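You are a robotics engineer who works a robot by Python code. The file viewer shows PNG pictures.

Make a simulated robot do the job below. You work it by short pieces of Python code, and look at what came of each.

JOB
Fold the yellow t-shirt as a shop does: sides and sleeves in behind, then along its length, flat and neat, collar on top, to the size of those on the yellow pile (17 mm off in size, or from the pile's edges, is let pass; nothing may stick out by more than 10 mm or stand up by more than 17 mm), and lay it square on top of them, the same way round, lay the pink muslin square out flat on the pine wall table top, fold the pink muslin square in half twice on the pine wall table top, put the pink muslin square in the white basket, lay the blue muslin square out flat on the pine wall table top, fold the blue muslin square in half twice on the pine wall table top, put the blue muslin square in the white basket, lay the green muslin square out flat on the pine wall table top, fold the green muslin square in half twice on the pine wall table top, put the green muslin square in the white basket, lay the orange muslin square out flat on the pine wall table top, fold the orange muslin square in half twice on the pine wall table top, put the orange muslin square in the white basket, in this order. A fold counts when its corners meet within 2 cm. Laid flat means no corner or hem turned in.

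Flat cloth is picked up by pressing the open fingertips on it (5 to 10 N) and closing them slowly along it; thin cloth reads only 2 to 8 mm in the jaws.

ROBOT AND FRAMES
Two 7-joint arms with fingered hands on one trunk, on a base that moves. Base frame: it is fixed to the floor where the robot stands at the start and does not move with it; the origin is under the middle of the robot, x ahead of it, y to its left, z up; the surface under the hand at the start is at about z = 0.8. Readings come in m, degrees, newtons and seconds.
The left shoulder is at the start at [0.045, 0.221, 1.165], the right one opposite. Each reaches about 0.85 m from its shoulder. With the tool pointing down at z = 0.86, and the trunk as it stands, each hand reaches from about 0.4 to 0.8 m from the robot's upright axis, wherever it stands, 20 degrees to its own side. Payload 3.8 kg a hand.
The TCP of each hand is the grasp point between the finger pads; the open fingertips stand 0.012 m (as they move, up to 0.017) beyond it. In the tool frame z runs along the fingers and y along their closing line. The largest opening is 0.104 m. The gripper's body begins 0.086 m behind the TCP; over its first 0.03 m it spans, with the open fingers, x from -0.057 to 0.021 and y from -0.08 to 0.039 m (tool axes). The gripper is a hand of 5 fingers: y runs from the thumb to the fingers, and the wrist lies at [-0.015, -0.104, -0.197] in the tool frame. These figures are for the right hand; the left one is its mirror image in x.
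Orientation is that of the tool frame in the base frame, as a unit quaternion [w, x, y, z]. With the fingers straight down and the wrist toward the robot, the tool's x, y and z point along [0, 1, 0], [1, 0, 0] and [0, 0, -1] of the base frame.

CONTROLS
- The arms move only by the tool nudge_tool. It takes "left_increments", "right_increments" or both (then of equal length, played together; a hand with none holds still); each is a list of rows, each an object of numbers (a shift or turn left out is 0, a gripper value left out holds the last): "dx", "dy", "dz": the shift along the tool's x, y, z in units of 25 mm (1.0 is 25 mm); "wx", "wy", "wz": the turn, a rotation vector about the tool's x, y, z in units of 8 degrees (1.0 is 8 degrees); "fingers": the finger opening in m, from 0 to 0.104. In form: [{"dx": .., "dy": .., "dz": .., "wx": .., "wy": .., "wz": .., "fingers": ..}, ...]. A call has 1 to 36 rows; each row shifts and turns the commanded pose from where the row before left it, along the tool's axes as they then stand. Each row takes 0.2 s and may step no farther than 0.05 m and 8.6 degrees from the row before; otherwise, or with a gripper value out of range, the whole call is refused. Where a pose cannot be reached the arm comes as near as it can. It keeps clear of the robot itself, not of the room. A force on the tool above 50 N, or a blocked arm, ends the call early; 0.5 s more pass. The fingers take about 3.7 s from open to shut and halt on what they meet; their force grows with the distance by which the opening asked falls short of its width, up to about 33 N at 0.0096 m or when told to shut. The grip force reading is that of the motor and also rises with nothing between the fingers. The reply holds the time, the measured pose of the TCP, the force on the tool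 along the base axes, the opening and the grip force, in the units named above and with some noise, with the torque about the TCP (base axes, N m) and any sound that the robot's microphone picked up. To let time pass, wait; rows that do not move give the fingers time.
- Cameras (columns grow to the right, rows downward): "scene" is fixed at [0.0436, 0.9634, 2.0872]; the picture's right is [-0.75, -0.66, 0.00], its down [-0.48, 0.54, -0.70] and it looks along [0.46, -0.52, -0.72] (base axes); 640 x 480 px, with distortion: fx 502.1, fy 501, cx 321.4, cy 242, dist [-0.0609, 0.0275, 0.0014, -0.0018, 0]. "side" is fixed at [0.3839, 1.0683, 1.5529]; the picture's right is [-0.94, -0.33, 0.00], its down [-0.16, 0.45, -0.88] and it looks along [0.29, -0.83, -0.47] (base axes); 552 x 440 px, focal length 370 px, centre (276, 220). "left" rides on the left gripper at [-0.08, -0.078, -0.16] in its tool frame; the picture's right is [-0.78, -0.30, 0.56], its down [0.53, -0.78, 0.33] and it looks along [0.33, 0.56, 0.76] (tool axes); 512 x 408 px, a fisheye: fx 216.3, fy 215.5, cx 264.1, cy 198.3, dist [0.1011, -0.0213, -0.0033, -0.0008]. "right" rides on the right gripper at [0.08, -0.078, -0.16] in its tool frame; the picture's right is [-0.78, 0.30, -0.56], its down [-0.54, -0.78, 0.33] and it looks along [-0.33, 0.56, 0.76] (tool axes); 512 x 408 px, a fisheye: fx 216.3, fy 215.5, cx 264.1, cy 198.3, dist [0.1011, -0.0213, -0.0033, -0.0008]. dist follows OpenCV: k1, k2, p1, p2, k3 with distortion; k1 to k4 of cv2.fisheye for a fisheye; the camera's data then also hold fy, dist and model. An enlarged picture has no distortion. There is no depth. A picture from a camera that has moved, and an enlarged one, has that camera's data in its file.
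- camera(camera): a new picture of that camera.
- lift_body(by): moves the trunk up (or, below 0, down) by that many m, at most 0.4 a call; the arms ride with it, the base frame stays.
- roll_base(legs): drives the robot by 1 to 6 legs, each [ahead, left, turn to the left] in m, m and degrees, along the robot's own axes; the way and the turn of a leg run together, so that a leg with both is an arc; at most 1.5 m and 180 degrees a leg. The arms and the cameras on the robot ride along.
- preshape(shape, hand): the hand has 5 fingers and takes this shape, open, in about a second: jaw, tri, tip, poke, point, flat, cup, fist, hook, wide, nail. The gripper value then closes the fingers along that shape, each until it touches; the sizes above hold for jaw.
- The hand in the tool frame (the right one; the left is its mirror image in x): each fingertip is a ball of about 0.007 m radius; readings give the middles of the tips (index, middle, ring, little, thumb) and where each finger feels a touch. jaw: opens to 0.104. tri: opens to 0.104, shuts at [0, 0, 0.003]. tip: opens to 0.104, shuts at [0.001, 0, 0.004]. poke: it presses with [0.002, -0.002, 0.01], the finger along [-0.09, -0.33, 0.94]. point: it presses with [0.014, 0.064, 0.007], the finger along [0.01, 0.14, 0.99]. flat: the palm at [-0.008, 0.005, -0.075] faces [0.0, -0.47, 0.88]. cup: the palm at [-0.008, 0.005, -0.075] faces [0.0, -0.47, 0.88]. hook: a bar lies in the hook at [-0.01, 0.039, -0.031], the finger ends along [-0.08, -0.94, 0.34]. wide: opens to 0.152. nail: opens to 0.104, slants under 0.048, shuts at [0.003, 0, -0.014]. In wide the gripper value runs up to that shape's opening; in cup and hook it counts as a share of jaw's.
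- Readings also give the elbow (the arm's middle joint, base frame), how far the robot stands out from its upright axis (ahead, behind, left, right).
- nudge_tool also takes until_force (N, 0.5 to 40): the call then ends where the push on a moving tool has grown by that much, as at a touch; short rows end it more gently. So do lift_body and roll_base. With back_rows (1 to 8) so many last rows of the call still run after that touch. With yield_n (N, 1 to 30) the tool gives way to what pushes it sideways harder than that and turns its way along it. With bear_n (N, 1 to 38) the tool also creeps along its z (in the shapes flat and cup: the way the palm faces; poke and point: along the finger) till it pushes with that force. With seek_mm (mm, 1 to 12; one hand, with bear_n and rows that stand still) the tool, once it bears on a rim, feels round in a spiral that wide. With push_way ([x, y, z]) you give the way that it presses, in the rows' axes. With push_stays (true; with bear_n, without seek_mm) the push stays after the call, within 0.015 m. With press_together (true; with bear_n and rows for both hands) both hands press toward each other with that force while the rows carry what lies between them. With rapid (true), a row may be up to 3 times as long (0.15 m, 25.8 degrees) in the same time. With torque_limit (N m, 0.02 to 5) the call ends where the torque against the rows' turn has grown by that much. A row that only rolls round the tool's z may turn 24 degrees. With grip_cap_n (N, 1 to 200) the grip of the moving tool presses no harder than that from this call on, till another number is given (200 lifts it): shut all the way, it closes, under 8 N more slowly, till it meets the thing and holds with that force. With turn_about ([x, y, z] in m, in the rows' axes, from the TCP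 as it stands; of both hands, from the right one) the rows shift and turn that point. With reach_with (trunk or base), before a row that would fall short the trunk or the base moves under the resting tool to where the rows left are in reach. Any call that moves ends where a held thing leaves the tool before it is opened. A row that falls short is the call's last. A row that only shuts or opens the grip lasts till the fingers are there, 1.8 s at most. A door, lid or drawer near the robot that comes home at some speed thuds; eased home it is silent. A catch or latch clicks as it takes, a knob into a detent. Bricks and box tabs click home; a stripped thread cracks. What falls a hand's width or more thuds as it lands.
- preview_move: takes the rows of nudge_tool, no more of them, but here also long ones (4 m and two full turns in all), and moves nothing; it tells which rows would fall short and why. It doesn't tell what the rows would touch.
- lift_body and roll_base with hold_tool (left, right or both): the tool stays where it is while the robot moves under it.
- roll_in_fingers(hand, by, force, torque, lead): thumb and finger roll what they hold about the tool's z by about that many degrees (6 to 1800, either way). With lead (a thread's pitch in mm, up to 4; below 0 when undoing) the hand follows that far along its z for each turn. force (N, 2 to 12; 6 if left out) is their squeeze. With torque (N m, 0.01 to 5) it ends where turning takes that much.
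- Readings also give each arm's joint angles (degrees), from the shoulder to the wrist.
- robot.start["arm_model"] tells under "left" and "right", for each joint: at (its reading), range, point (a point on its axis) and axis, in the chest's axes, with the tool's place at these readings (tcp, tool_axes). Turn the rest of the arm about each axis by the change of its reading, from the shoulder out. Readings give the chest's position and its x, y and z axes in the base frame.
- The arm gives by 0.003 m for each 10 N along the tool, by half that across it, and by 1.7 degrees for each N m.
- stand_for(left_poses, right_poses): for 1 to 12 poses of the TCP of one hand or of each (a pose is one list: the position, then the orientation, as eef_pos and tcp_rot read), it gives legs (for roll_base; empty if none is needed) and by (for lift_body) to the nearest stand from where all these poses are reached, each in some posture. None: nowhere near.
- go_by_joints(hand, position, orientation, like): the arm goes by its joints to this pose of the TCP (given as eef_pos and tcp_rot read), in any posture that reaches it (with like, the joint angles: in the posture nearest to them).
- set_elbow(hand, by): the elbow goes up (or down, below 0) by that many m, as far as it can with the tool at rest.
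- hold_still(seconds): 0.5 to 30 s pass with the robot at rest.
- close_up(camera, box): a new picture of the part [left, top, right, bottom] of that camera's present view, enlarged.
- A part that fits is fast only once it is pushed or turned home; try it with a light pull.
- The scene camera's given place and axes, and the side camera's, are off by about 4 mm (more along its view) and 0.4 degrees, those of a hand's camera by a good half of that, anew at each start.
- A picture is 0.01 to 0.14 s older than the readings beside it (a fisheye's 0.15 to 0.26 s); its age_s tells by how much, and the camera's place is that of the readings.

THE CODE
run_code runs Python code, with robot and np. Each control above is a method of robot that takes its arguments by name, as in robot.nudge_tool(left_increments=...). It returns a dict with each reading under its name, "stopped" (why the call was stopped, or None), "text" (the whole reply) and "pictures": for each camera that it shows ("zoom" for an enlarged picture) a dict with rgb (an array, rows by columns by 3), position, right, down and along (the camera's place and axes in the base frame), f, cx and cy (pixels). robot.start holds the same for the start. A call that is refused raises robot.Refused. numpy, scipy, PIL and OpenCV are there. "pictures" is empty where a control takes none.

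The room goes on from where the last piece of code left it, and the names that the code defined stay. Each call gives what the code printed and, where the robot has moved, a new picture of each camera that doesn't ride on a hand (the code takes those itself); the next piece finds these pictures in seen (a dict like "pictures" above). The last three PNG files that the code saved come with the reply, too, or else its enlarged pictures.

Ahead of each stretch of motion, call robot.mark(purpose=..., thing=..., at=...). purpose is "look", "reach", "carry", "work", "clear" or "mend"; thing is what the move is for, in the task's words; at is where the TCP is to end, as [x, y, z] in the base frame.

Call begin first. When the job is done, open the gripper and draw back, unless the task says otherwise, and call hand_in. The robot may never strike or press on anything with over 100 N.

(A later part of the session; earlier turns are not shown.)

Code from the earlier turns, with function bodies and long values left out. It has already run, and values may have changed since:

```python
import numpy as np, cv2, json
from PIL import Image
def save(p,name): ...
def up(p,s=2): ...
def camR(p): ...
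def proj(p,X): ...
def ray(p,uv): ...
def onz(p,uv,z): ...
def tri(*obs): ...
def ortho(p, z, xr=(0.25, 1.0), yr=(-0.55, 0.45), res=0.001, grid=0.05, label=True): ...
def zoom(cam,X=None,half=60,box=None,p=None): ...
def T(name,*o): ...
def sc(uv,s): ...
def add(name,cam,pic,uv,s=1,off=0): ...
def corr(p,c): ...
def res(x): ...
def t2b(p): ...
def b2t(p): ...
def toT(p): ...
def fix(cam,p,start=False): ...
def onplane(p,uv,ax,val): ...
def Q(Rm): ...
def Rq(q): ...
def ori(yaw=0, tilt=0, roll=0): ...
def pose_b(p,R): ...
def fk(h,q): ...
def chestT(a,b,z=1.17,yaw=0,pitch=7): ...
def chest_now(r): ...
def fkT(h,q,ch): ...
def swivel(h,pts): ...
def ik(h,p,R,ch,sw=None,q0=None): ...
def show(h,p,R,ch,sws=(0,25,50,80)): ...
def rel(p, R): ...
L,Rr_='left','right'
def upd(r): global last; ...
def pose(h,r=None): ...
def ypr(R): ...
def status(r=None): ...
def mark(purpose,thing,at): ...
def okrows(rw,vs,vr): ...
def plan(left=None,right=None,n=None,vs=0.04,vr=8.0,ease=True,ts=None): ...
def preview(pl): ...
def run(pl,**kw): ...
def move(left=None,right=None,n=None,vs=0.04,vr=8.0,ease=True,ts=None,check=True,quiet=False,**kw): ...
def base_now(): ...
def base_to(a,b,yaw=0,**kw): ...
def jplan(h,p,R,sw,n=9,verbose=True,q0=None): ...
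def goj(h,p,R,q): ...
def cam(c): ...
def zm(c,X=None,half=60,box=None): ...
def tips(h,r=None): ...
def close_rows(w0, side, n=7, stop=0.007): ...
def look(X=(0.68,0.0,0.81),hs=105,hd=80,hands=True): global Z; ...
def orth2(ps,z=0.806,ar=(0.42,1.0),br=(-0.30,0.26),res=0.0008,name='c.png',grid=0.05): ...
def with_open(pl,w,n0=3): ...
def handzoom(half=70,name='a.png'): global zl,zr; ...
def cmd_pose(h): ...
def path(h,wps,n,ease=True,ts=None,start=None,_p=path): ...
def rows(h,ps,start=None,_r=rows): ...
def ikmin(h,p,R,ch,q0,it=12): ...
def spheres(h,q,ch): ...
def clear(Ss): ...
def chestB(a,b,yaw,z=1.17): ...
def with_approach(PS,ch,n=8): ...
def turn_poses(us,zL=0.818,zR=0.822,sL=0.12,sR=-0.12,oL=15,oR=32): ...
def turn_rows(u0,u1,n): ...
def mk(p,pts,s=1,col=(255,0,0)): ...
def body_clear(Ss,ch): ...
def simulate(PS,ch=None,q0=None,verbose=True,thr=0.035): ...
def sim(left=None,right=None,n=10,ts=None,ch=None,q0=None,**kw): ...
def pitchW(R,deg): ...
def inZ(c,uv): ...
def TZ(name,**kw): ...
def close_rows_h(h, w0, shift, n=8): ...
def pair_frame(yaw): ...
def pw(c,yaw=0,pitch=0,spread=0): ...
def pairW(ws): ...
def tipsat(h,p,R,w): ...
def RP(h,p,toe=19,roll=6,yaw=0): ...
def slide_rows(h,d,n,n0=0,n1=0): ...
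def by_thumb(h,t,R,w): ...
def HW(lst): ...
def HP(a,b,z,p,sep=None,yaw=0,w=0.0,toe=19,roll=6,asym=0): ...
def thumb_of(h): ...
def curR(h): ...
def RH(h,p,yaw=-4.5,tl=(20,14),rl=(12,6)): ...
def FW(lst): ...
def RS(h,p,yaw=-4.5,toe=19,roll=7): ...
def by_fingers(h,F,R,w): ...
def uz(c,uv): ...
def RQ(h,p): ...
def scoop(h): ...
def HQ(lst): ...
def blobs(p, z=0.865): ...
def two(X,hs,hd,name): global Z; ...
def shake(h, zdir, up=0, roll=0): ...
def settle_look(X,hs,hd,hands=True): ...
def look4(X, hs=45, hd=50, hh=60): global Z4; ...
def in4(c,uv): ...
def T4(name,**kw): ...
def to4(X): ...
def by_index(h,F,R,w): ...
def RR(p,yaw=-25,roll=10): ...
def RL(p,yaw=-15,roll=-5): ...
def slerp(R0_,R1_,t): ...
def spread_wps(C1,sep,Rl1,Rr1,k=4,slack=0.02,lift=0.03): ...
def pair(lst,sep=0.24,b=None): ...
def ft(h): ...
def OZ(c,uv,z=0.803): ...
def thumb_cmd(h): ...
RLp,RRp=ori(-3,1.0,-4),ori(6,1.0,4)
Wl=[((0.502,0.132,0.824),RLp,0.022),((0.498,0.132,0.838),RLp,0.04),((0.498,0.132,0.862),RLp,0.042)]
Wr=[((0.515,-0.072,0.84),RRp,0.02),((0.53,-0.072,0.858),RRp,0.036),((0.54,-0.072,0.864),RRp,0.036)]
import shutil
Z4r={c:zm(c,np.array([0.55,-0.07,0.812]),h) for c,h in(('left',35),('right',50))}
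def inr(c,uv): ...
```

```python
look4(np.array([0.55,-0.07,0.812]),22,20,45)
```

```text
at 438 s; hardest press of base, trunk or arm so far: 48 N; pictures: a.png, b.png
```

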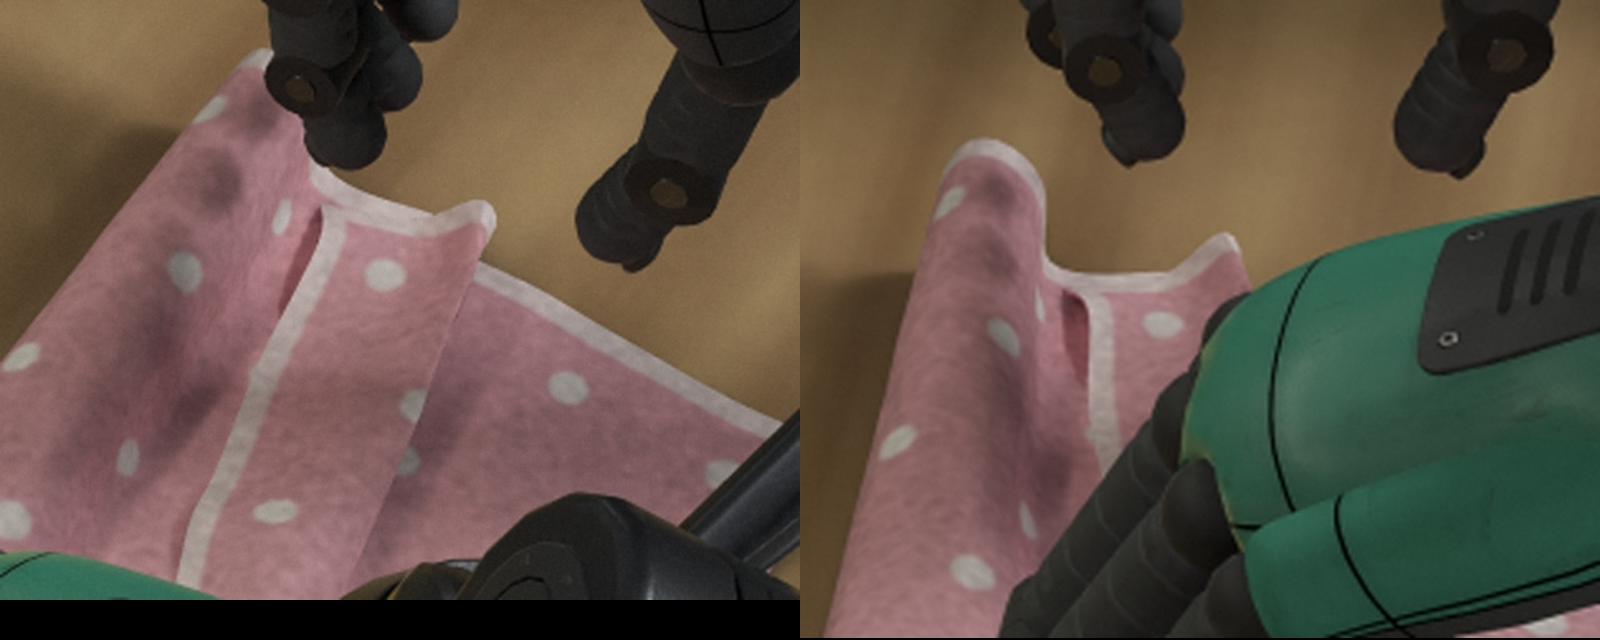

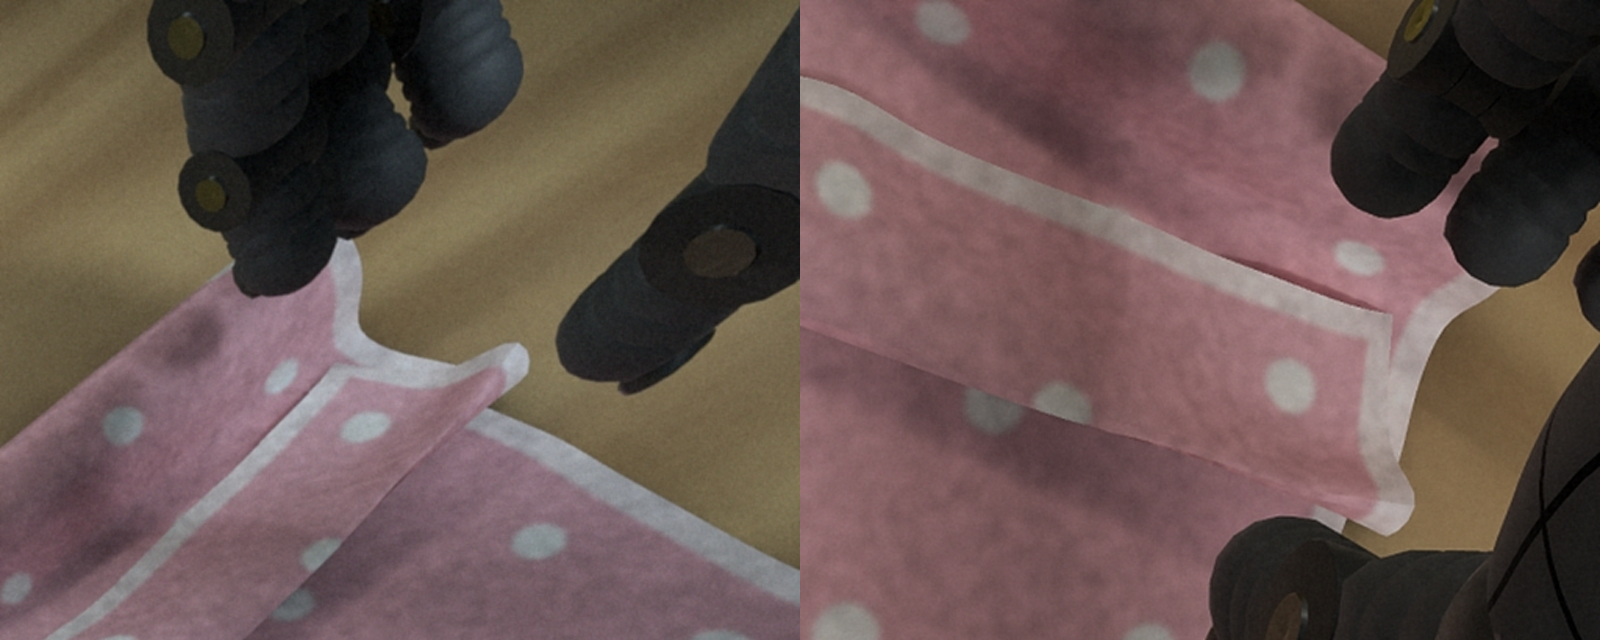

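```python
T4('R flap corner',scene=(323,206),side=(1064,288),right=(1392,313))
T4('R flap dot',scene=(385,274),side=(1163,325),right=(1290,385))
T4('R apex',scene=(492,212),side=(1231,236),right=(1412,518))
T4('R apex dot',scene=(413,406),right=(1062,403))
T4('R flap dot2',scene=(275,511),right=(844,188))
T4('R valley dot',scene=(282,217),side=(1039,303),right=(1359,258))
T4('R valley dot2',scene=(184,272),side=(1004,337),right=(1217,71))
T4('R valley dot3',scene=(127,457),side=(1027,520),right=(942,21))
T4('R bottom dot',scene=(568,387),right=(1150,648))
T4('R bottom dot',scene=(405,460),right=(993,408))
T4('index',scene=(352,135),side=(1150,123),right=(1388,160)); T4('thumb',scene=(608,228),side=(1430,135)); print(tips(Rr_))
```

```text
R flap corner [ 0.579  -0.0898  0.8046] [array([-1.4, -0.8]), array([1.3, 0.2]), array([-0.6,  1. ])]
R flap dot [ 0.5601 -0.0809  0.8059] [array([-0.1,  1.9]), array([ 0.8, -0.4]), array([ 1.3, -0.3])]
R apex [ 0.5509 -0.1023  0.8122] [array([-0.5, -3.3]), array([1.7, 2. ]), array([-1.3,  0.1])]
R apex dot [ 0.5383 -0.0539  0.8096] [array([1.5, 1.6]), array([ 1.2, -1.5])]
R flap dot2 [ 0.545  -0.0165  0.8108] [array([1.6, 1.8]), array([ 1.5, -1.7])]
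R valley dot [ 0.5826 -0.0811  0.8065] [array([-0.1,  0.7]), array([0.8, 0.1]), array([ 0.5, -0.1])]
R valley dot2 [ 0.5845 -0.0466  0.8212] [array([0.1, 1.1]), array([1.2, 0.5]), array([ 1.4, -0.8])]
R valley dot3 [ 0.5745 -0.0139  0.8066] [array([0.4, 2.1]), array([1.5, 0.3]), array([ 2.5, -1.5])]
R bottom dot [ 0.5207 -0.0811  0.8024] [array([0.5, 0.5]), array([ 0.1, -0.3])]
R bottom dot [ 0.5355 -0.048   0.8021] [array([1.1, 1.1]), array([ 0.7, -0.9])]
index [ 0.5637 -0.0625  0.8593] [array([-0.3,  1.2]), array([1.2, 0.3]), array([ 1.7, -0.5])]
thumb [ 0.5163 -0.0724  0.8586] [array([-0. , -0.3]), array([0.7, 0.5])]
[[ 0.5637 -0.0623  0.8606]
 [ 0.5654 -0.0796  0.8593]
 [ 0.5691 -0.0961  0.8617]
 [ 0.5726 -0.1126  0.8731]
 [ 0.5138 -0.0749  0.8598]]
at 438 s; hardest press of base, trunk or arm so far: 48 N; pictures: none, as the robot has not moved
```

```python
Rm=ori(2,4,2); w0=0.030
wp=by_fingers(Rr_,(0.566,-0.070,0.8145),Rm,w0); print(tipsat(Rr_,wp[0],Rm,w0))
mark('mend','pink muslin square',wp[0])
r=move(right=[by_fingers(Rr_,(0.566,-0.070,0.830),Rm,0.034),(wp[0],Rm,0.034)],n=5)
print(tips(Rr_)); ft(Rr_)
look4(np.array([0.55,-0.07,0.812]),22,20,45)
```

```text
[[ 0.566 -0.064  0.815]
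 [ 0.566 -0.081  0.814]
 [ 0.568 -0.098  0.818]
 [ 0.566 -0.114  0.832]
 [ 0.521 -0.072  0.813]]
t 439.1 base [0.043 0.119] -0.15 chest z 1.293
  left [0.4984 0.1323 0.8622] ytr [-2.9  1.2 -4.3] w 0.0409 g 0.0 F [ 0.3 -0.1  0.5] E [0.21 0.44 1.06] sw47 [ 32  26 -62 101   7 -70  64]
  right [ 0.544  -0.0705  0.8175] ytr [2.1 4.  1.9] w 0.0333 g 0.1 F [ 0.3 -0.4  0.2] E [ 0.14 -0.25  1.05] sw45 [ 13  33 -33  95  12 -51  37]
[[ 0.5679 -0.0631  0.8152]
 [ 0.5683 -0.0801  0.815 ]
 [ 0.5702 -0.098   0.8174]
 [ 0.5714 -0.1119  0.8301]
 [ 0.5192 -0.0713  0.8128]]
    right_width: 0.0333
    right_gripper_force: 0.1
    right_fingertips: [[0.0064, 0.0239, 0.0042], [-0.0106, 0.0237, 0.0038], [-0.0285, 0.0251, 0.0009], [-0.042, 0.0267, -0.0122], [-0.0001, -0.0251, 0.003]]
at 439 s; hardest press of base, trunk or arm so far: 48 N; pictures: scene, side, a.png, b.png
```

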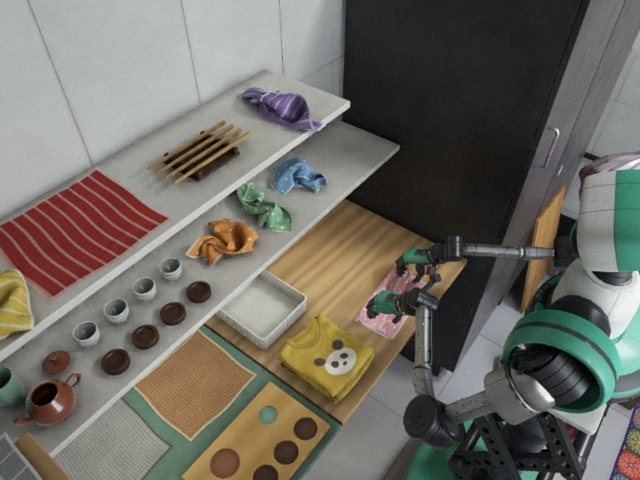

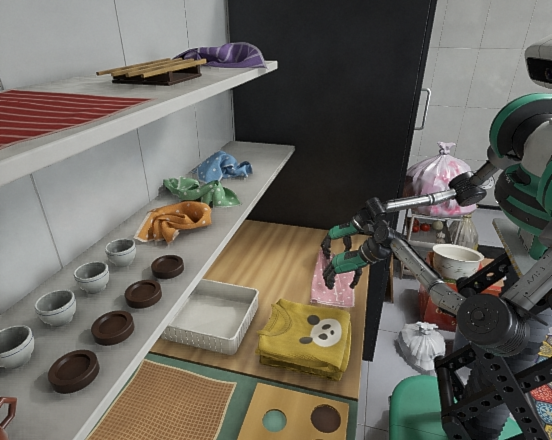

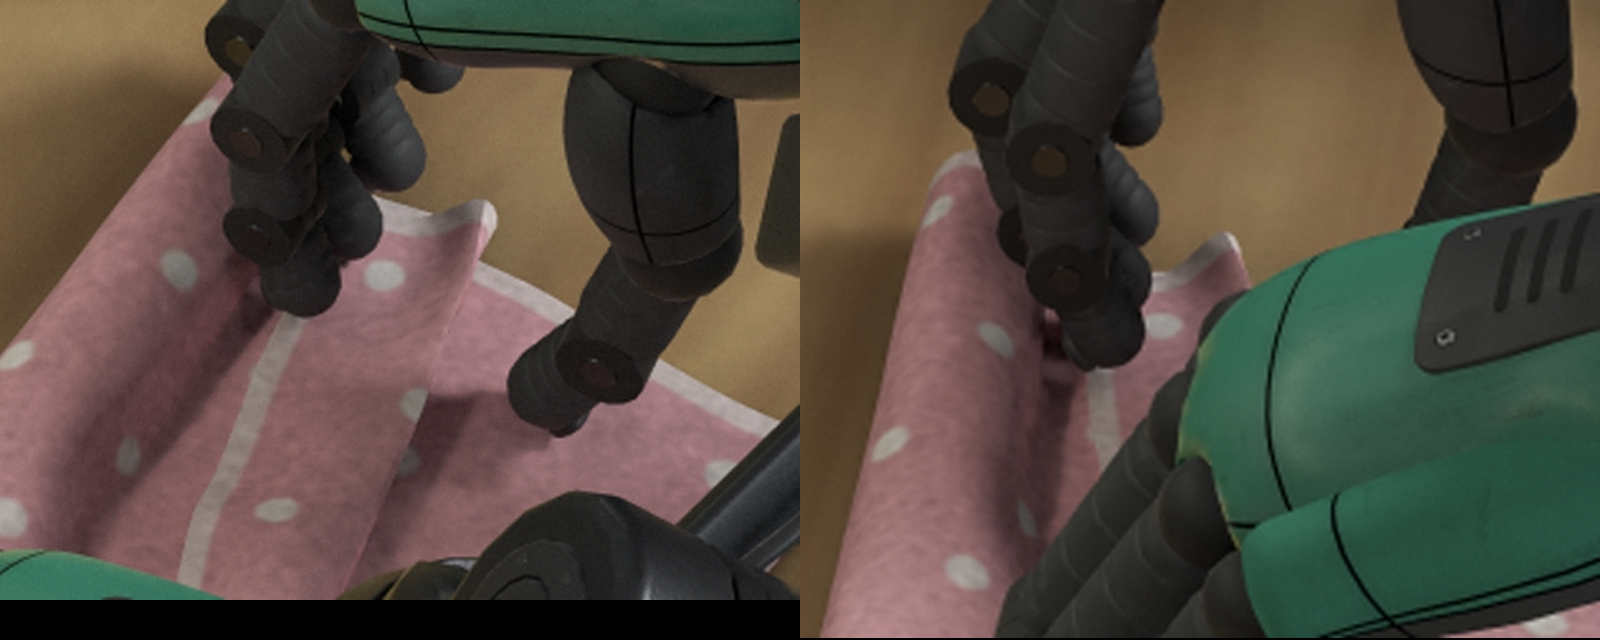

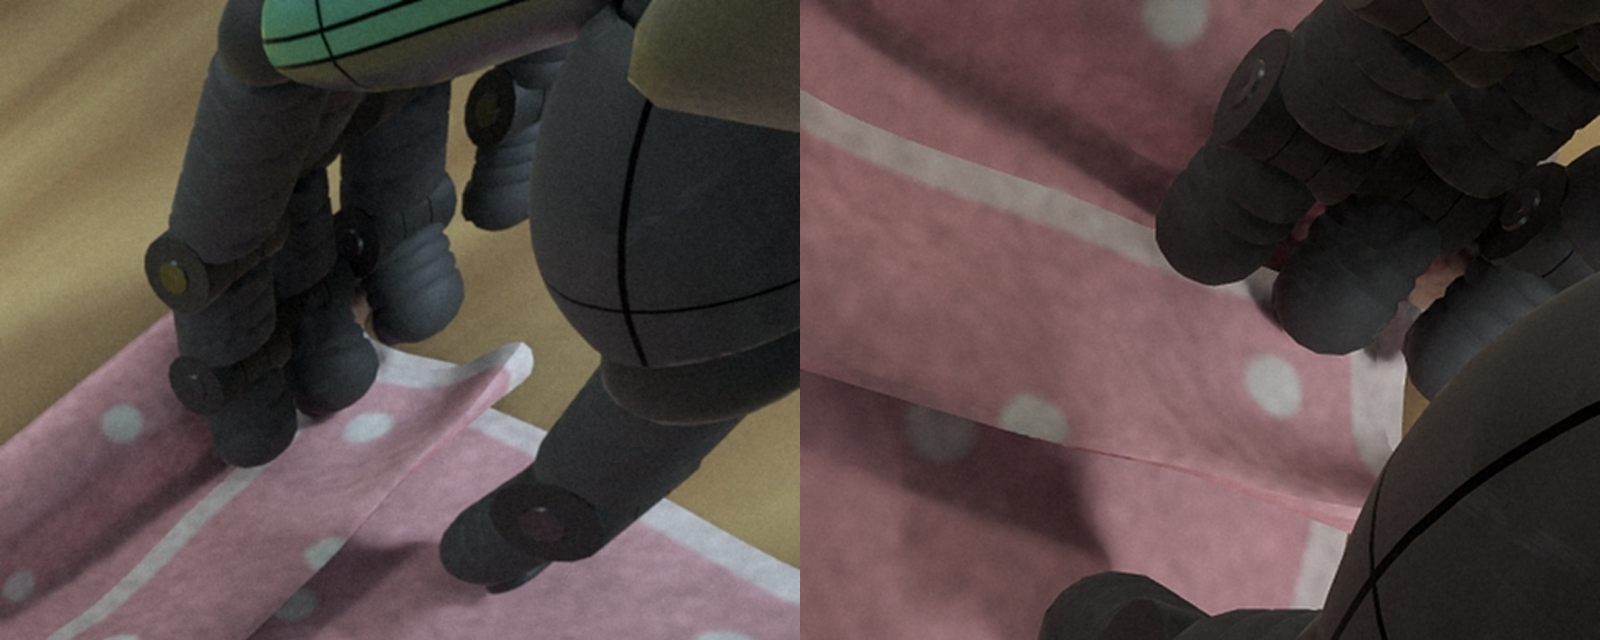

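```python
rows_=close_rows(0.033,0.7,n=7)
rows_[0]['dz']=0.0012/0.025; rows_[3]['dz']=0.0006/0.025
r=upd(robot.nudge_tool(right_increments=rows_,grip_cap_n=9)); status(); ft(Rr_)
look4(np.array([0.55,-0.07,0.812]),22,20,45)
```

```text
t 441.8 base [0.043 0.119] -0.15 chest z 1.292
  left [0.4982 0.1322 0.862 ] ytr [-2.9  1.2 -4.3] w 0.0409 g 0.1 F [ 0.3 -0.1  0.5] E [0.21 0.44 1.06] sw47 [ 32  26 -62 101   7 -70  64]
  right [ 0.5531 -0.0707  0.8159] ytr [2.1 4.  1.9] w 0.0032 g 8.7 F [ 0.1 -0.2  0.2] E [ 0.14 -0.24  1.05] sw45 [ 15  32 -34  93  13 -50  36]
    right_width: 0.0032
    right_gripper_force: 8.7
    right_fingertips: [[0.0059, 0.0075, 0.004], [-0.0109, 0.0083, 0.002], [-0.0283, 0.0043, 0.0002], [-0.0429, 0.0049, -0.0118], [-0.0004, -0.0051, 0.0004]]
at 442 s; hardest press of base, trunk or arm so far: 48 N; pictures: scene, side, a.png, b.png
```

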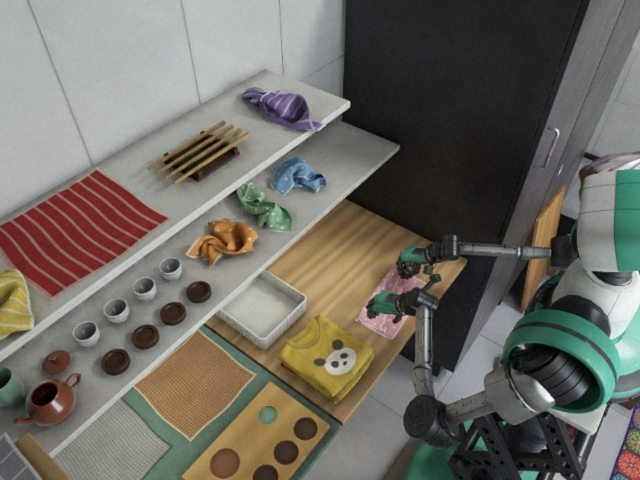

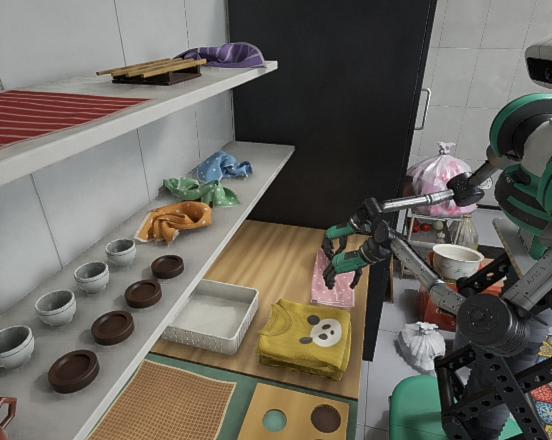

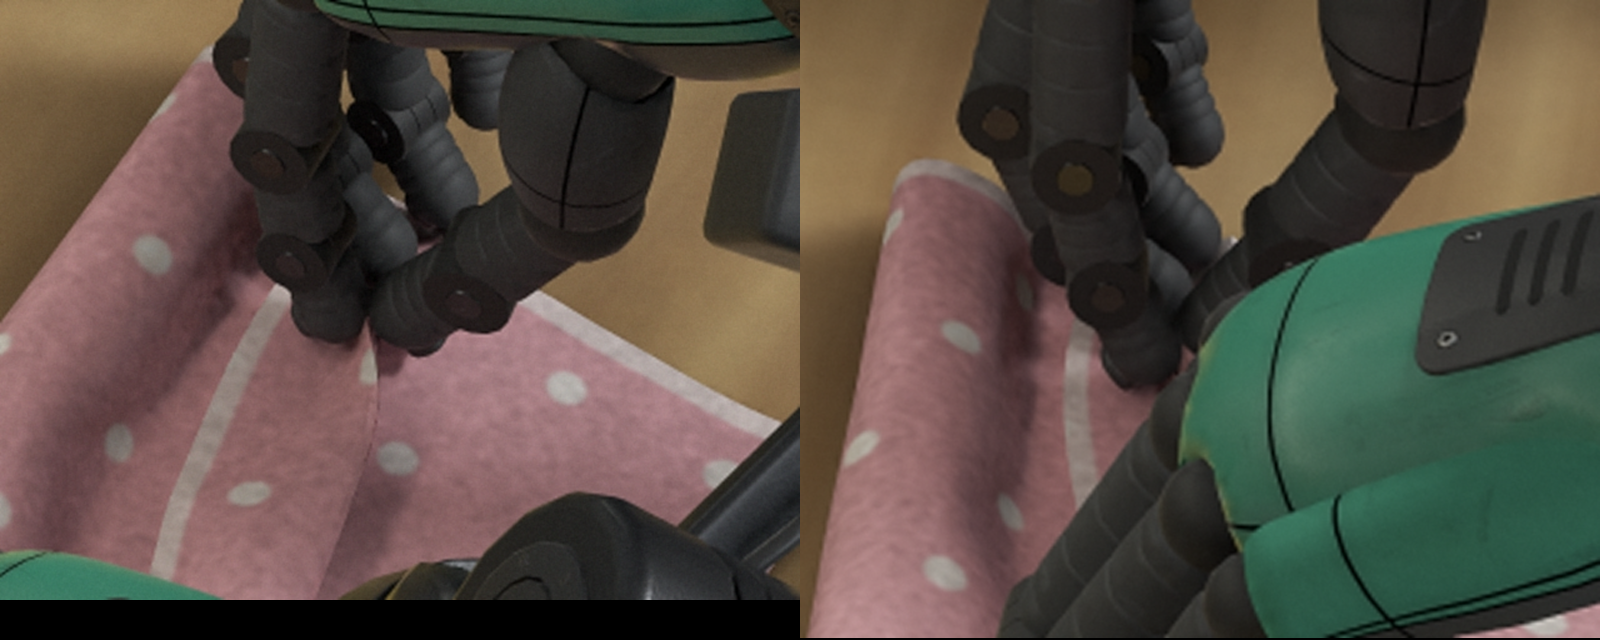

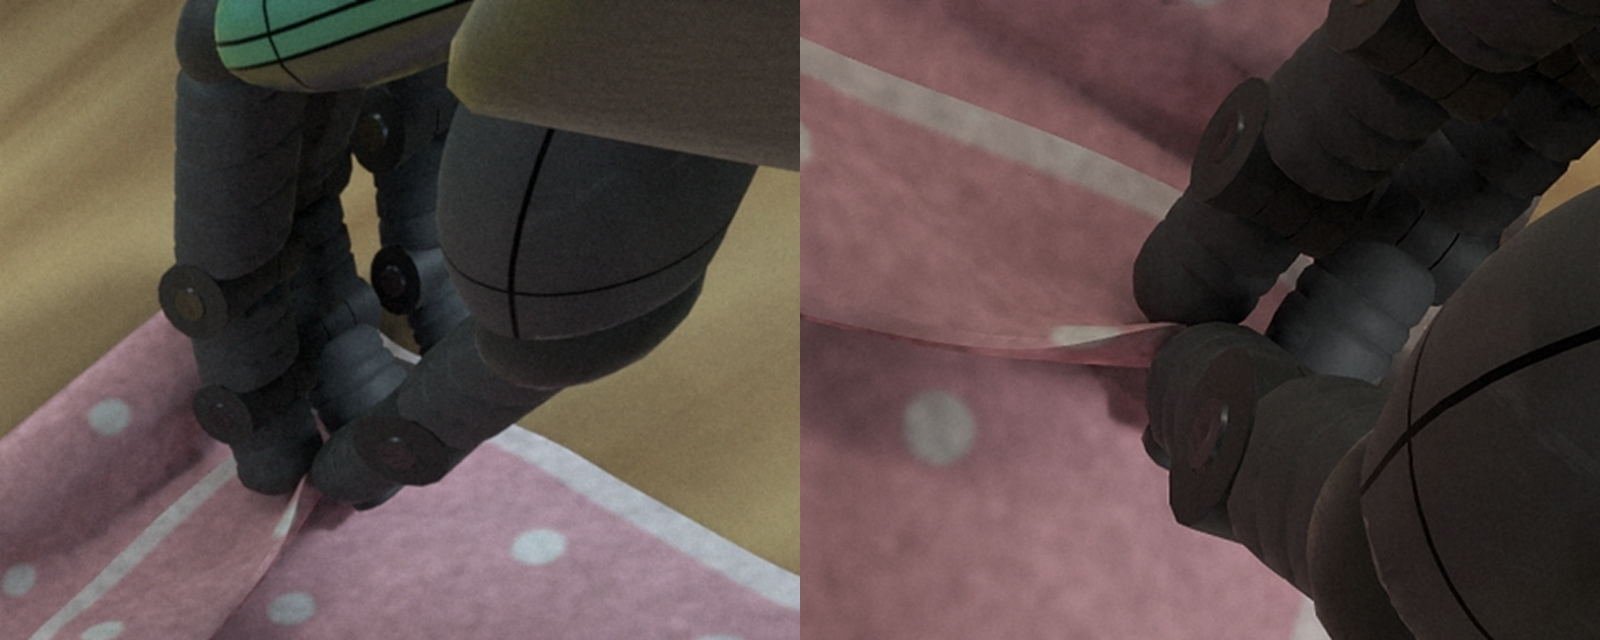

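```python
mark('mend','pink muslin square',(0.506,-0.072,0.818))
r=move(right=[((0.535,-0.071,0.824),Rm,0),((0.506,-0.072,0.819),Rm,0)],n=6); ft(Rr_)
look(np.array([0.53,0.03,0.81]),70,65)
```

```text
t 443.5 base [0.043 0.119] -0.15 chest z 1.292
  left [0.4982 0.1322 0.862 ] ytr [-2.9  1.2 -4.3] w 0.0409 g 0.0 F [ 0.2 -0.2  0.5] E [0.21 0.44 1.06] sw47 [ 32  26 -62 101   7 -70  64]
  right [ 0.5054 -0.0713  0.8196] ytr [2.1 4.  2. ] w 0.0 g 3.2 F [ 0.3 -0.2  0. ] E [ 0.11 -0.26  1.05] sw46 [  6  36 -32 103  10 -52  40]
    right_width: 0.0
    right_gripper_force: 3.2
    right_fingertips: [[0.006, 0.0049, 0.004], [-0.0099, 0.0018, 0.0045], [-0.0281, 0.0025, 0.0004], [-0.042, 0.0044, -0.0117], [-0.0003, -0.0064, 0.002]]
at 444 s; hardest press of base, trunk or arm so far: 48 N; pictures: scene, side, a.png, b.png
```

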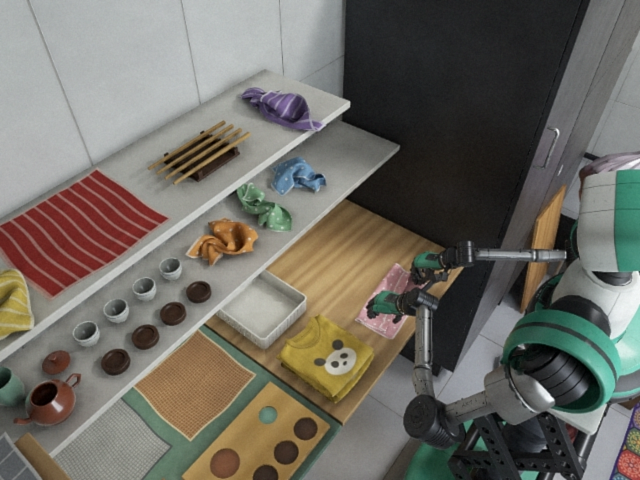

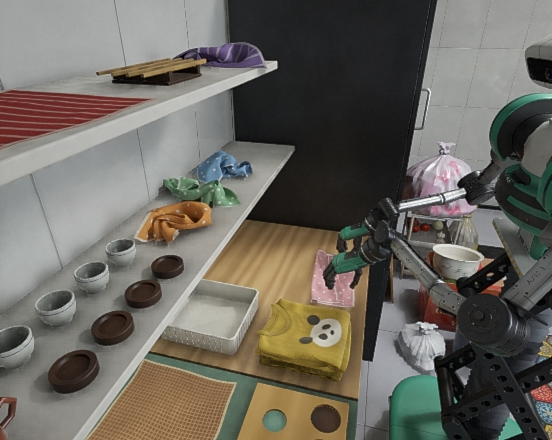

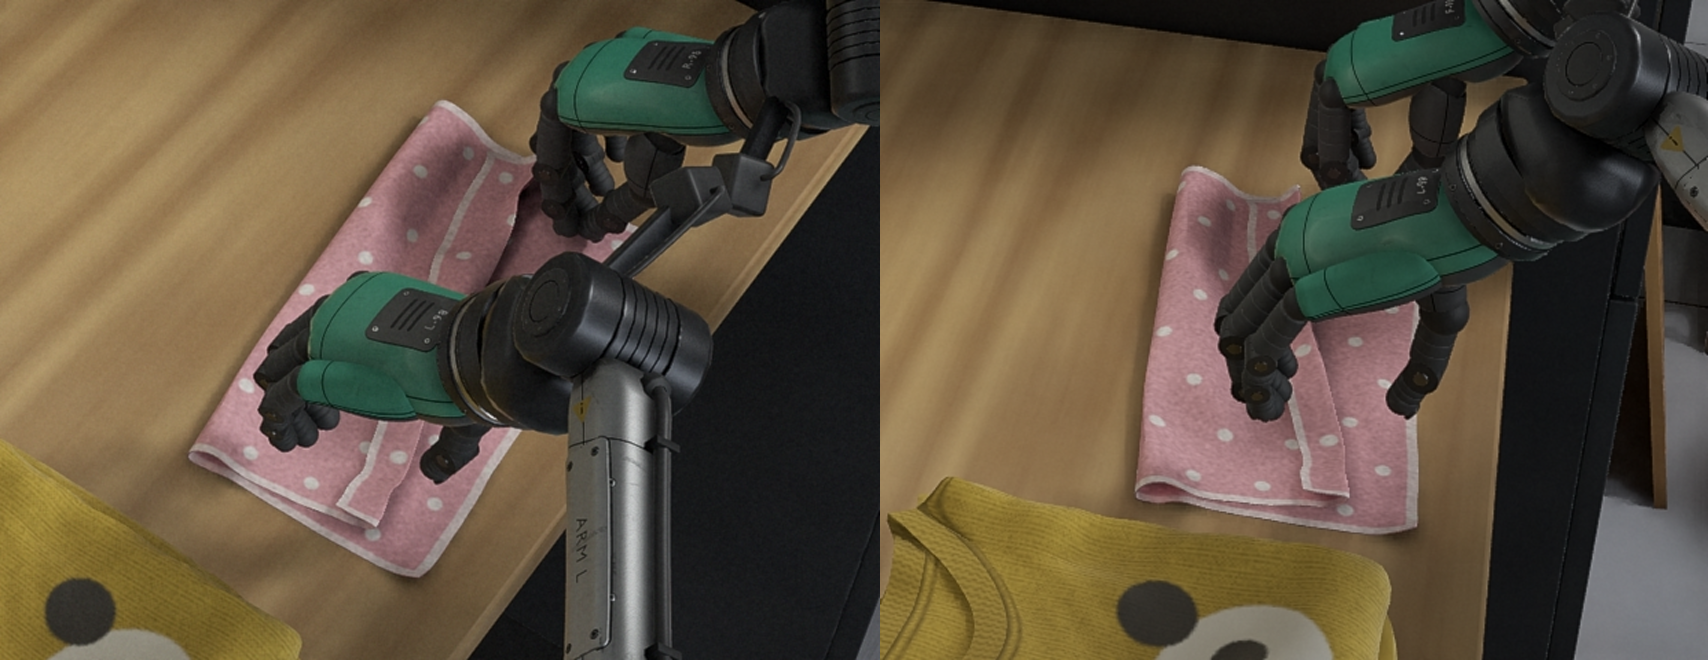

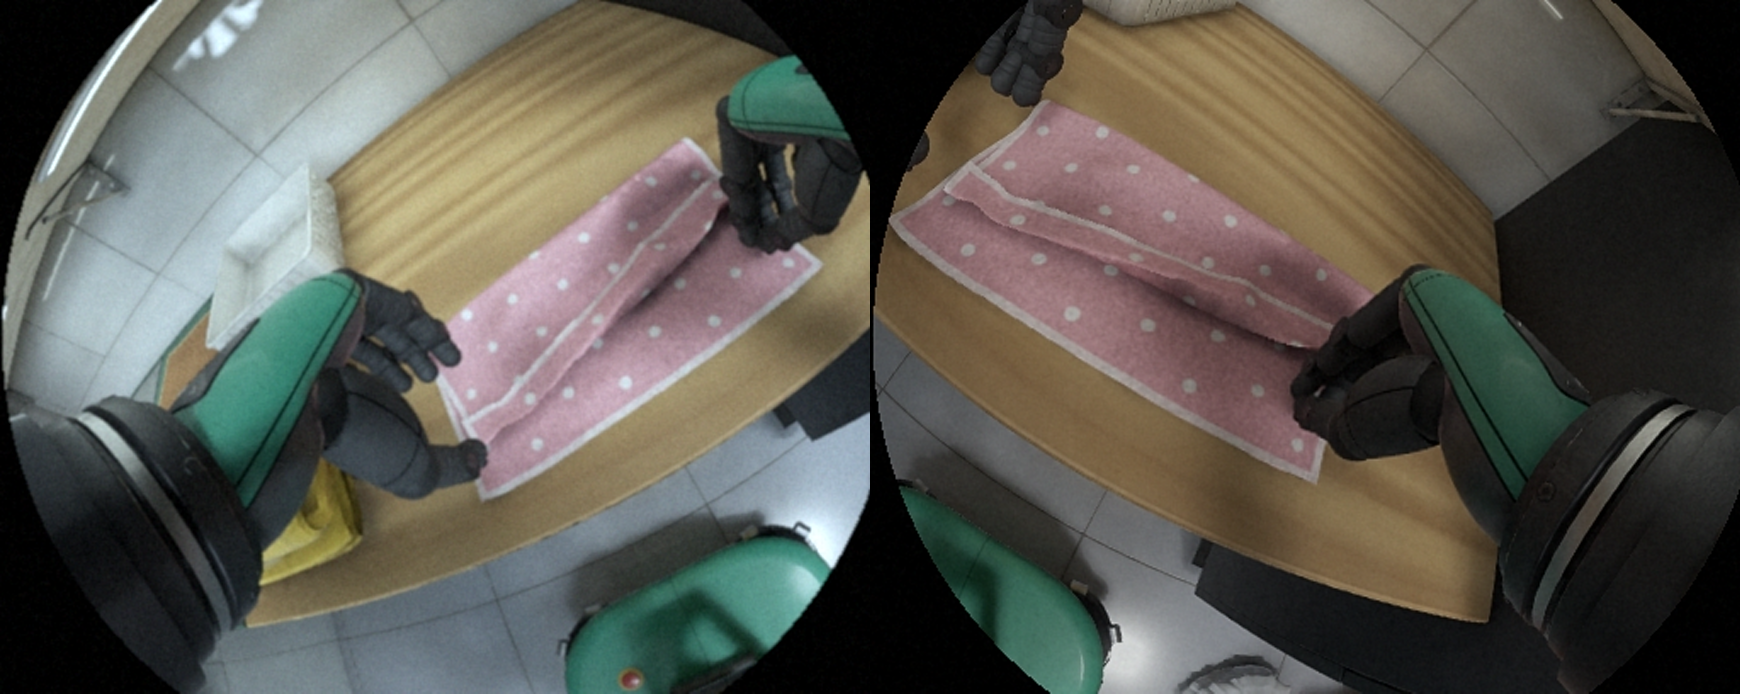

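```python
ch=chestB(-0.06,0.119,0,1.29)
def SL(p): return ori(-10,p,0)
def SR(p): return ori(10,p,0)
Wl=[by_fingers(L,(0.455,0.134,0.845),SL(20),0.07),by_fingers(L,(0.476,0.134,0.812),SL(30),0.082)]
Wr=[by_fingers(Rr_,(0.47,-0.071,0.85),SR(18),0.055),by_fingers(Rr_,(0.498,-0.071,0.818),SR(30),0.088)]
e,aa,wo,q=sim(left=Wl,right=Wr,n=12,ch=ch,thr=0.03)
e,aa,wo,q=sim(left=[by_fingers(L,(0.429,0.134,0.807),SL(46),0.02)],right=[by_fingers(Rr_,(0.429,-0.071,0.809),SR(46),0.02)],n=8,ch=ch,q0=q,thr=0.03)
def two_(lst,bl=0.134,br=-0.071): return dict(left=[((a,bl,z-0.0018),SL(p),0) for a,z,p in lst],right=[((a,br,z+0.0018),SR(p),0) for a,z,p in lst])
e,aa,wo,q=sim(**two_([(0.45,0.93,35),(0.46,1.07,25)]),n=10,ch=ch,q0=q,thr=0.03)
e,aa,wo,q=sim(**two_([(0.52,1.0,15),(0.61,0.91,10)]),n=10,ch=ch,q0=q,thr=0.03)
e,aa,wo,q=sim(**two_([(0.54,0.89,10),(0.48,0.825,10)]),n=10,ch=ch,q0=q,thr=0.03)
```

```text
err {'left': 0, 'right': 0} arm-arm (0.031, 'cam', 'cam', 0) {}
   left [ 24.  26. -66.  89. -46. -46.  91.] sw44 E [0.08 0.44 1.03]
   right [ -2.  26. -19.  93. -19. -13.  43.] sw35 E [-0.03 -0.22  1.02]
err {'left': 0, 'right': 0} arm-arm (0.061, 'cam', 'cam', 7) {('left', 'body'): (0.029, 'fore', 7)}
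   left [ 20.  24. -70.  83. -78. -52. 115.] sw41 E [0.06 0.44 1.02]
   right [-13.   5.  -0.  90. -32.  16.  34.] sw9 E [-0.09 -0.13  1.  ]
err {'left': 0, 'right': 0.0001} arm-arm (0.046, 'cam', 'cam', 9) {}
   left [ 43.  27. -52. 122.  -0. -78.  52.] sw45 E [0.16 0.45 1.08]
   right [ 20.  51. -20. 130.  21. -60.  39.] sw55 E [ 0.05 -0.32  1.11]
err {'left': 0, 'right': 0} arm-arm (0.034, 'cam', 'cam', 9) {}
   left [ 55.  10. -54.  63.  14. -51.  39.] sw45 E [0.21 0.37 1.1 ]
   right [ 46.  27. -38.  73.  29. -48.  18.] sw46 E [ 0.17 -0.22  1.09]
err {'left': 0, 'right': 0} arm-arm (0.034, 'cam', 'cam', 9) {}
   left [ 35.  20. -58.  86.  -3. -54.  54.] sw43 E [0.13 0.42 1.04]
   right [ 20.  37. -36.  95.  14. -43.  33.] sw50 E [ 0.06 -0.26  1.05]
at 444 s; hardest press of base, trunk or arm so far: 48 N; pictures: none, as the robot has not moved
```

```python
mark('mend','pink muslin square',(0.45,0.135,0.79))
r=base_to(-0.06,0.119,0)
Wl=[by_fingers(L,(0.452,0.134,0.845),SL(20),0.07),by_fingers(L,(0.472,0.134,0.8135),SL(30),0.082),by_fingers(L,(0.492,0.134,0.8095),SL(30),0.082)]
Wr=[by_fingers(Rr_,(0.455,-0.071,0.845),SR(18),0.05),by_fingers(Rr_,(0.485,-0.071,0.828),SR(28),0.08),by_fingers(Rr_,(0.499,-0.071,0.813),SR(30),0.088)]
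print(tipsat(L,*Wl[-1]),tipsat(Rr_,*Wr[-1]))
e,aa,wo,q=sim(left=Wl,right=Wr,n=12,thr=0.03)
r=move(left=Wl,right=Wr,n=16,ease=False,ts=[0.55,0.85,1.0])
print(tips(L),tips(Rr_))
look(np.array([0.48,0.03,0.80]),70,65)
```

```text
t 445.3 base [-0.057  0.121] -0.05 chest z 1.293
  left [0.3974 0.1332 0.8614] ytr [-2.7  1.2 -4.3] w 0.0409 g 0.2 F [ 0.3 -0.   0.3] E [0.11 0.44 1.06] sw47 [ 32  26 -62 101   7 -70  64]
  right [ 0.4055 -0.0704  0.8191] ytr [2.3 3.9 2. ] w 0.0 g 3.4 F [ 0.3 -0.1 -0.1] E [ 0.01 -0.26  1.05] sw46 [  6  36 -32 103  10 -52  40]
[[0.491 0.128 0.81 ]
 [0.494 0.145 0.81 ]
 [0.496 0.162 0.813]
 [0.49  0.178 0.826]
 [0.408 0.149 0.763]] [[ 0.498 -0.065  0.813]
 [ 0.501 -0.082  0.813]
 [ 0.503 -0.099  0.817]
 [ 0.497 -0.115  0.829]
 [ 0.41  -0.087  0.763]]
err {'left': 0, 'right': 0} arm-arm (0.034, 'cam', 'cam', 0) {}
   left [ 24.  22. -67.  80. -45. -42.  93.] sw47 E [0.08 0.43 1.04]
   right [ -2.  24. -21.  87. -19. -11.  44.] sw35 E [-0.03 -0.21  1.02]
t 449.0 base [-0.057  0.121] -0.05 chest z 1.293
  left [0.4489 0.1416 0.7897] ytr [-10.1  29.9   0. ] w 0.0815 g 0.1 F [-0.6 -0.1  0.5] E [0.08 0.43 1.04] sw47 [ 24  22 -67  80 -45 -42  92]
  right [ 0.4533 -0.0794  0.7912] ytr [ 9.8 30.1 -0.1] w 0.0886 g 0.1 F [ 0.3 -0.4 -0.1] E [-0.03 -0.21  1.02] sw34 [ -2  24 -20  87 -18 -11  42]
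[[0.4903 0.1282 0.8093]
 [0.4928 0.1449 0.8099]
 [0.4953 0.1602 0.8133]
 [0.4891 0.1771 0.8252]
 [0.4091 0.1482 0.7621]] [[ 0.4975 -0.0656  0.8133]
 [ 0.5007 -0.0821  0.8139]
 [ 0.5019 -0.0993  0.8162]
 [ 0.4956 -0.1148  0.8295]
 [ 0.4101 -0.0868  0.7626]]
at 449 s; hardest press of base, trunk or arm so far: 48 N; pictures: scene, side, a.png, b.png
```

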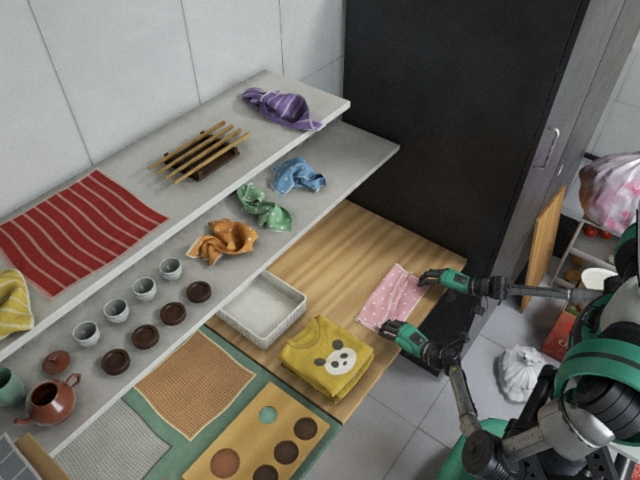

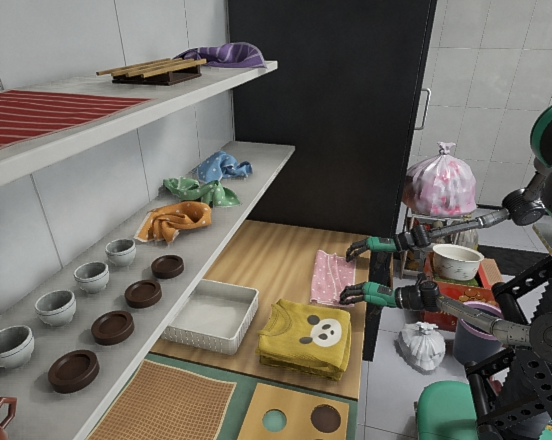

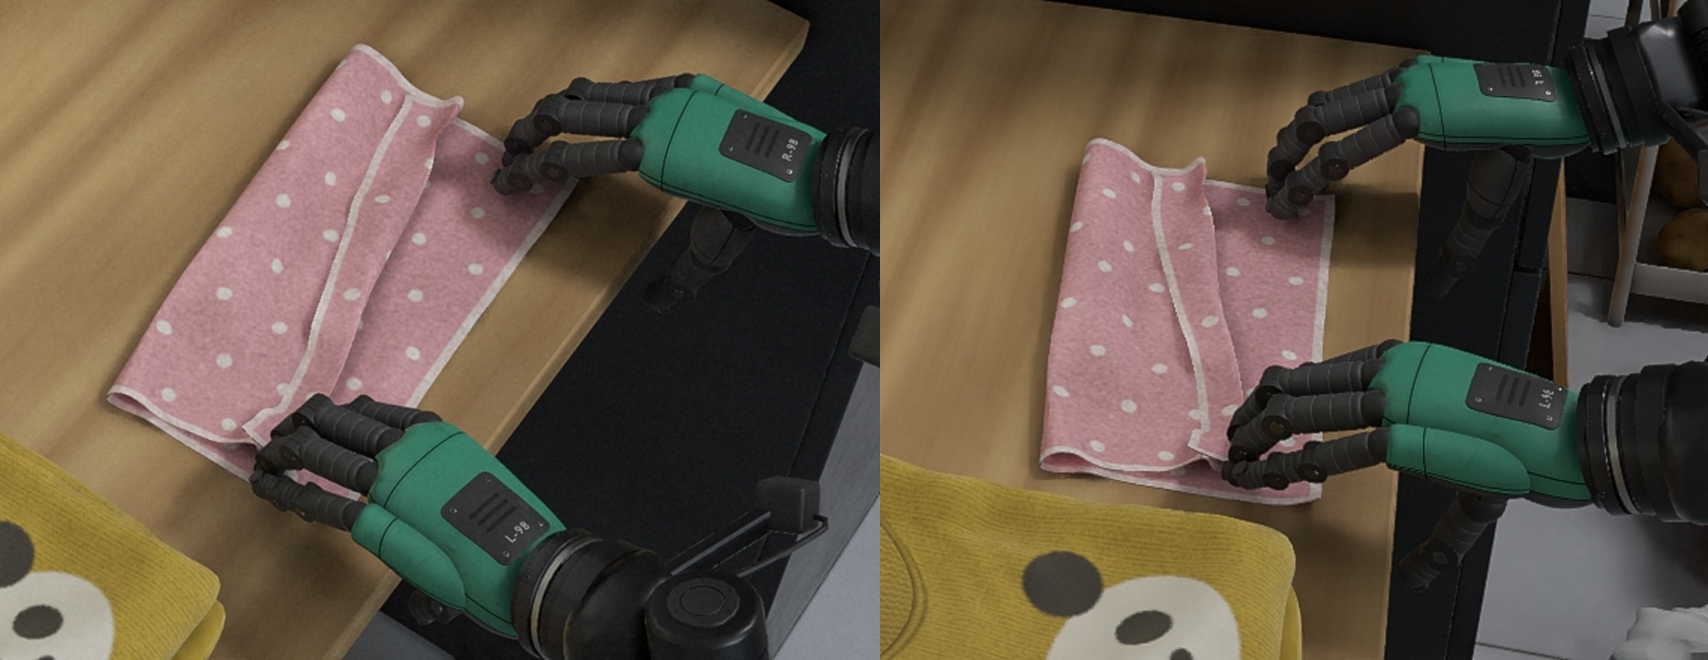

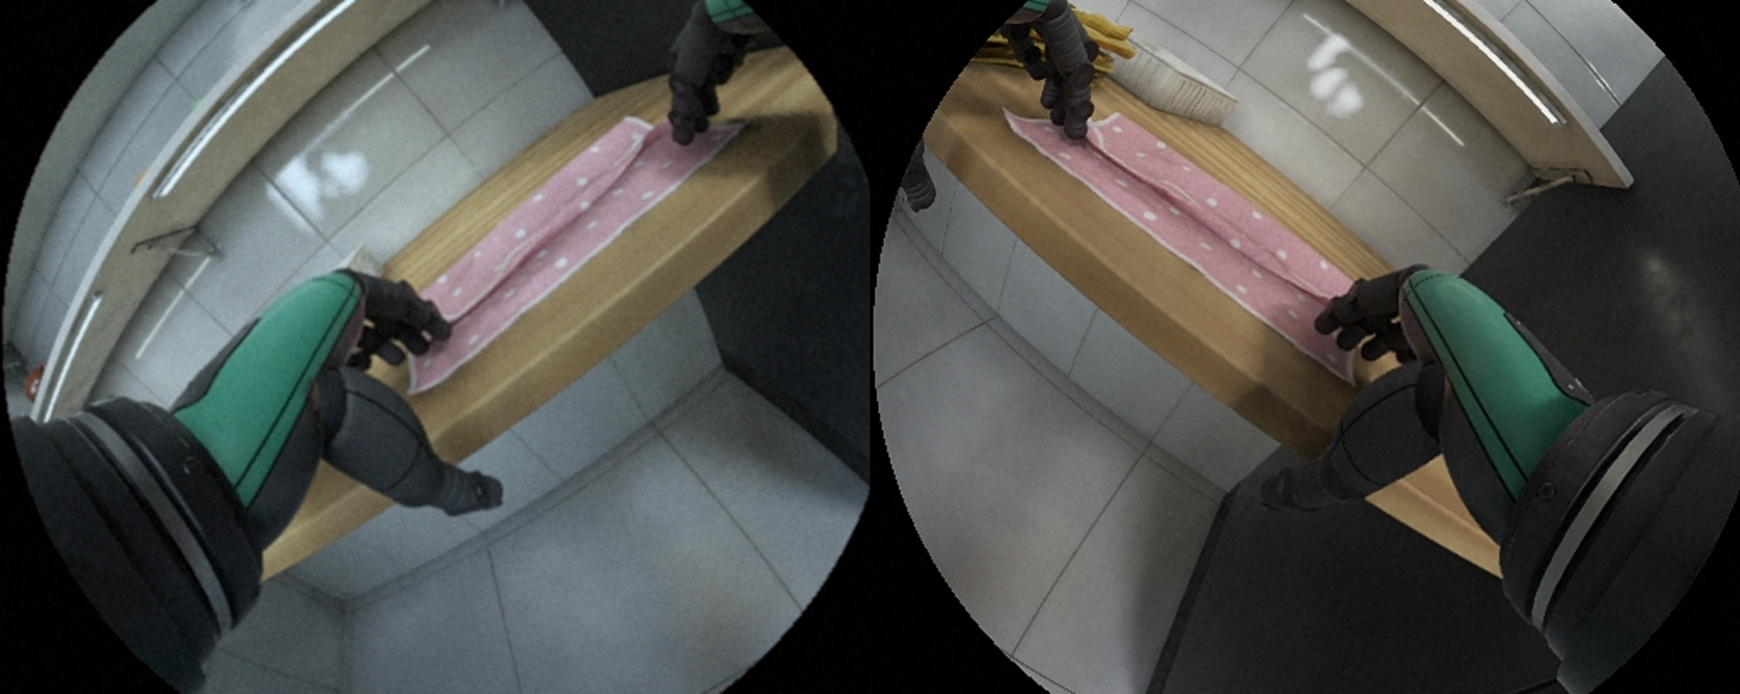

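```python
r=upd(robot.nudge_tool(left_increments=[{}]*3,right_increments=[{}]*3,bear_n=2.5)); status()
tl,tr=tips(L),tips(Rr_); print(tl[:2],tr[:2])
zl=tl[:2,2].mean()-0.0008; zr=tr[:2,2].mean()-0.0008
Wl=[by_fingers(L,(0.462,0.134,zl),SL(38),0.062),by_fingers(L,(0.432,0.134,zl),SL(46),0.034)]
Wr=[by_fingers(Rr_,(0.466,-0.071,zr),SR(38),0.065),by_fingers(Rr_,(0.432,-0.071,zr),SR(46),0.034)]
r=move(left=Wl,right=Wr,n=11,ease=False,grip_cap_n=14)
print(tips(L)[[0,1,4]],tips(Rr_)[[0,1,4]])
look(np.array([0.44,0.03,0.80]),70,65)
```

```text
t 450.1 base [-0.057  0.121] -0.05 chest z 1.293
  left [0.4488 0.1417 0.788 ] ytr [-10.   29.9   0.1] w 0.0815 g 0.0 F [-0.6  0.   0.6] E [0.08 0.43 1.04] sw47 [ 24  22 -67  80 -45 -42  92]
  right [ 0.4544 -0.079   0.7894] ytr [ 9.8 30.1 -0.1] w 0.0889 g 0.0 F [ 0.2 -0.4  0.2] E [-0.03 -0.21  1.02] sw34 [ -2  24 -20  86 -18 -11  42]
[[0.4902 0.1284 0.8076]
 [0.4927 0.1451 0.8083]] [[ 0.4986 -0.0652  0.8115]
 [ 0.5019 -0.0817  0.8121]]
t 452.7 base [-0.057  0.121] -0.05 chest z 1.293
  left [0.4126 0.1367 0.7932] ytr [-10.   46.1   0. ] w 0.0339 g 0.1 F [-0.9 -0.1  0.6] E [0.05 0.42 1.02] sw43 [ 17  22 -70  77 -79 -50 118]
  right [ 0.4121 -0.0743  0.7966] ytr [ 9.8 46.1 -0. ] w 0.0347 g 0.2 F [ 0.4 -0.6  0. ] E [-0.09 -0.13  1.  ] sw9 [-15   5  -1  85 -28  17  31]
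[[0.4282 0.1276 0.8058]
 [0.4337 0.1444 0.8091]
 [0.401  0.1389 0.7781]] [[ 0.4299 -0.0655  0.8108]
 [ 0.4332 -0.0818  0.8112]
 [ 0.3969 -0.0767  0.7769]]
at 453 s; hardest press of base, trunk or arm so far: 48 N; pictures: scene, side, a.png, b.png
```

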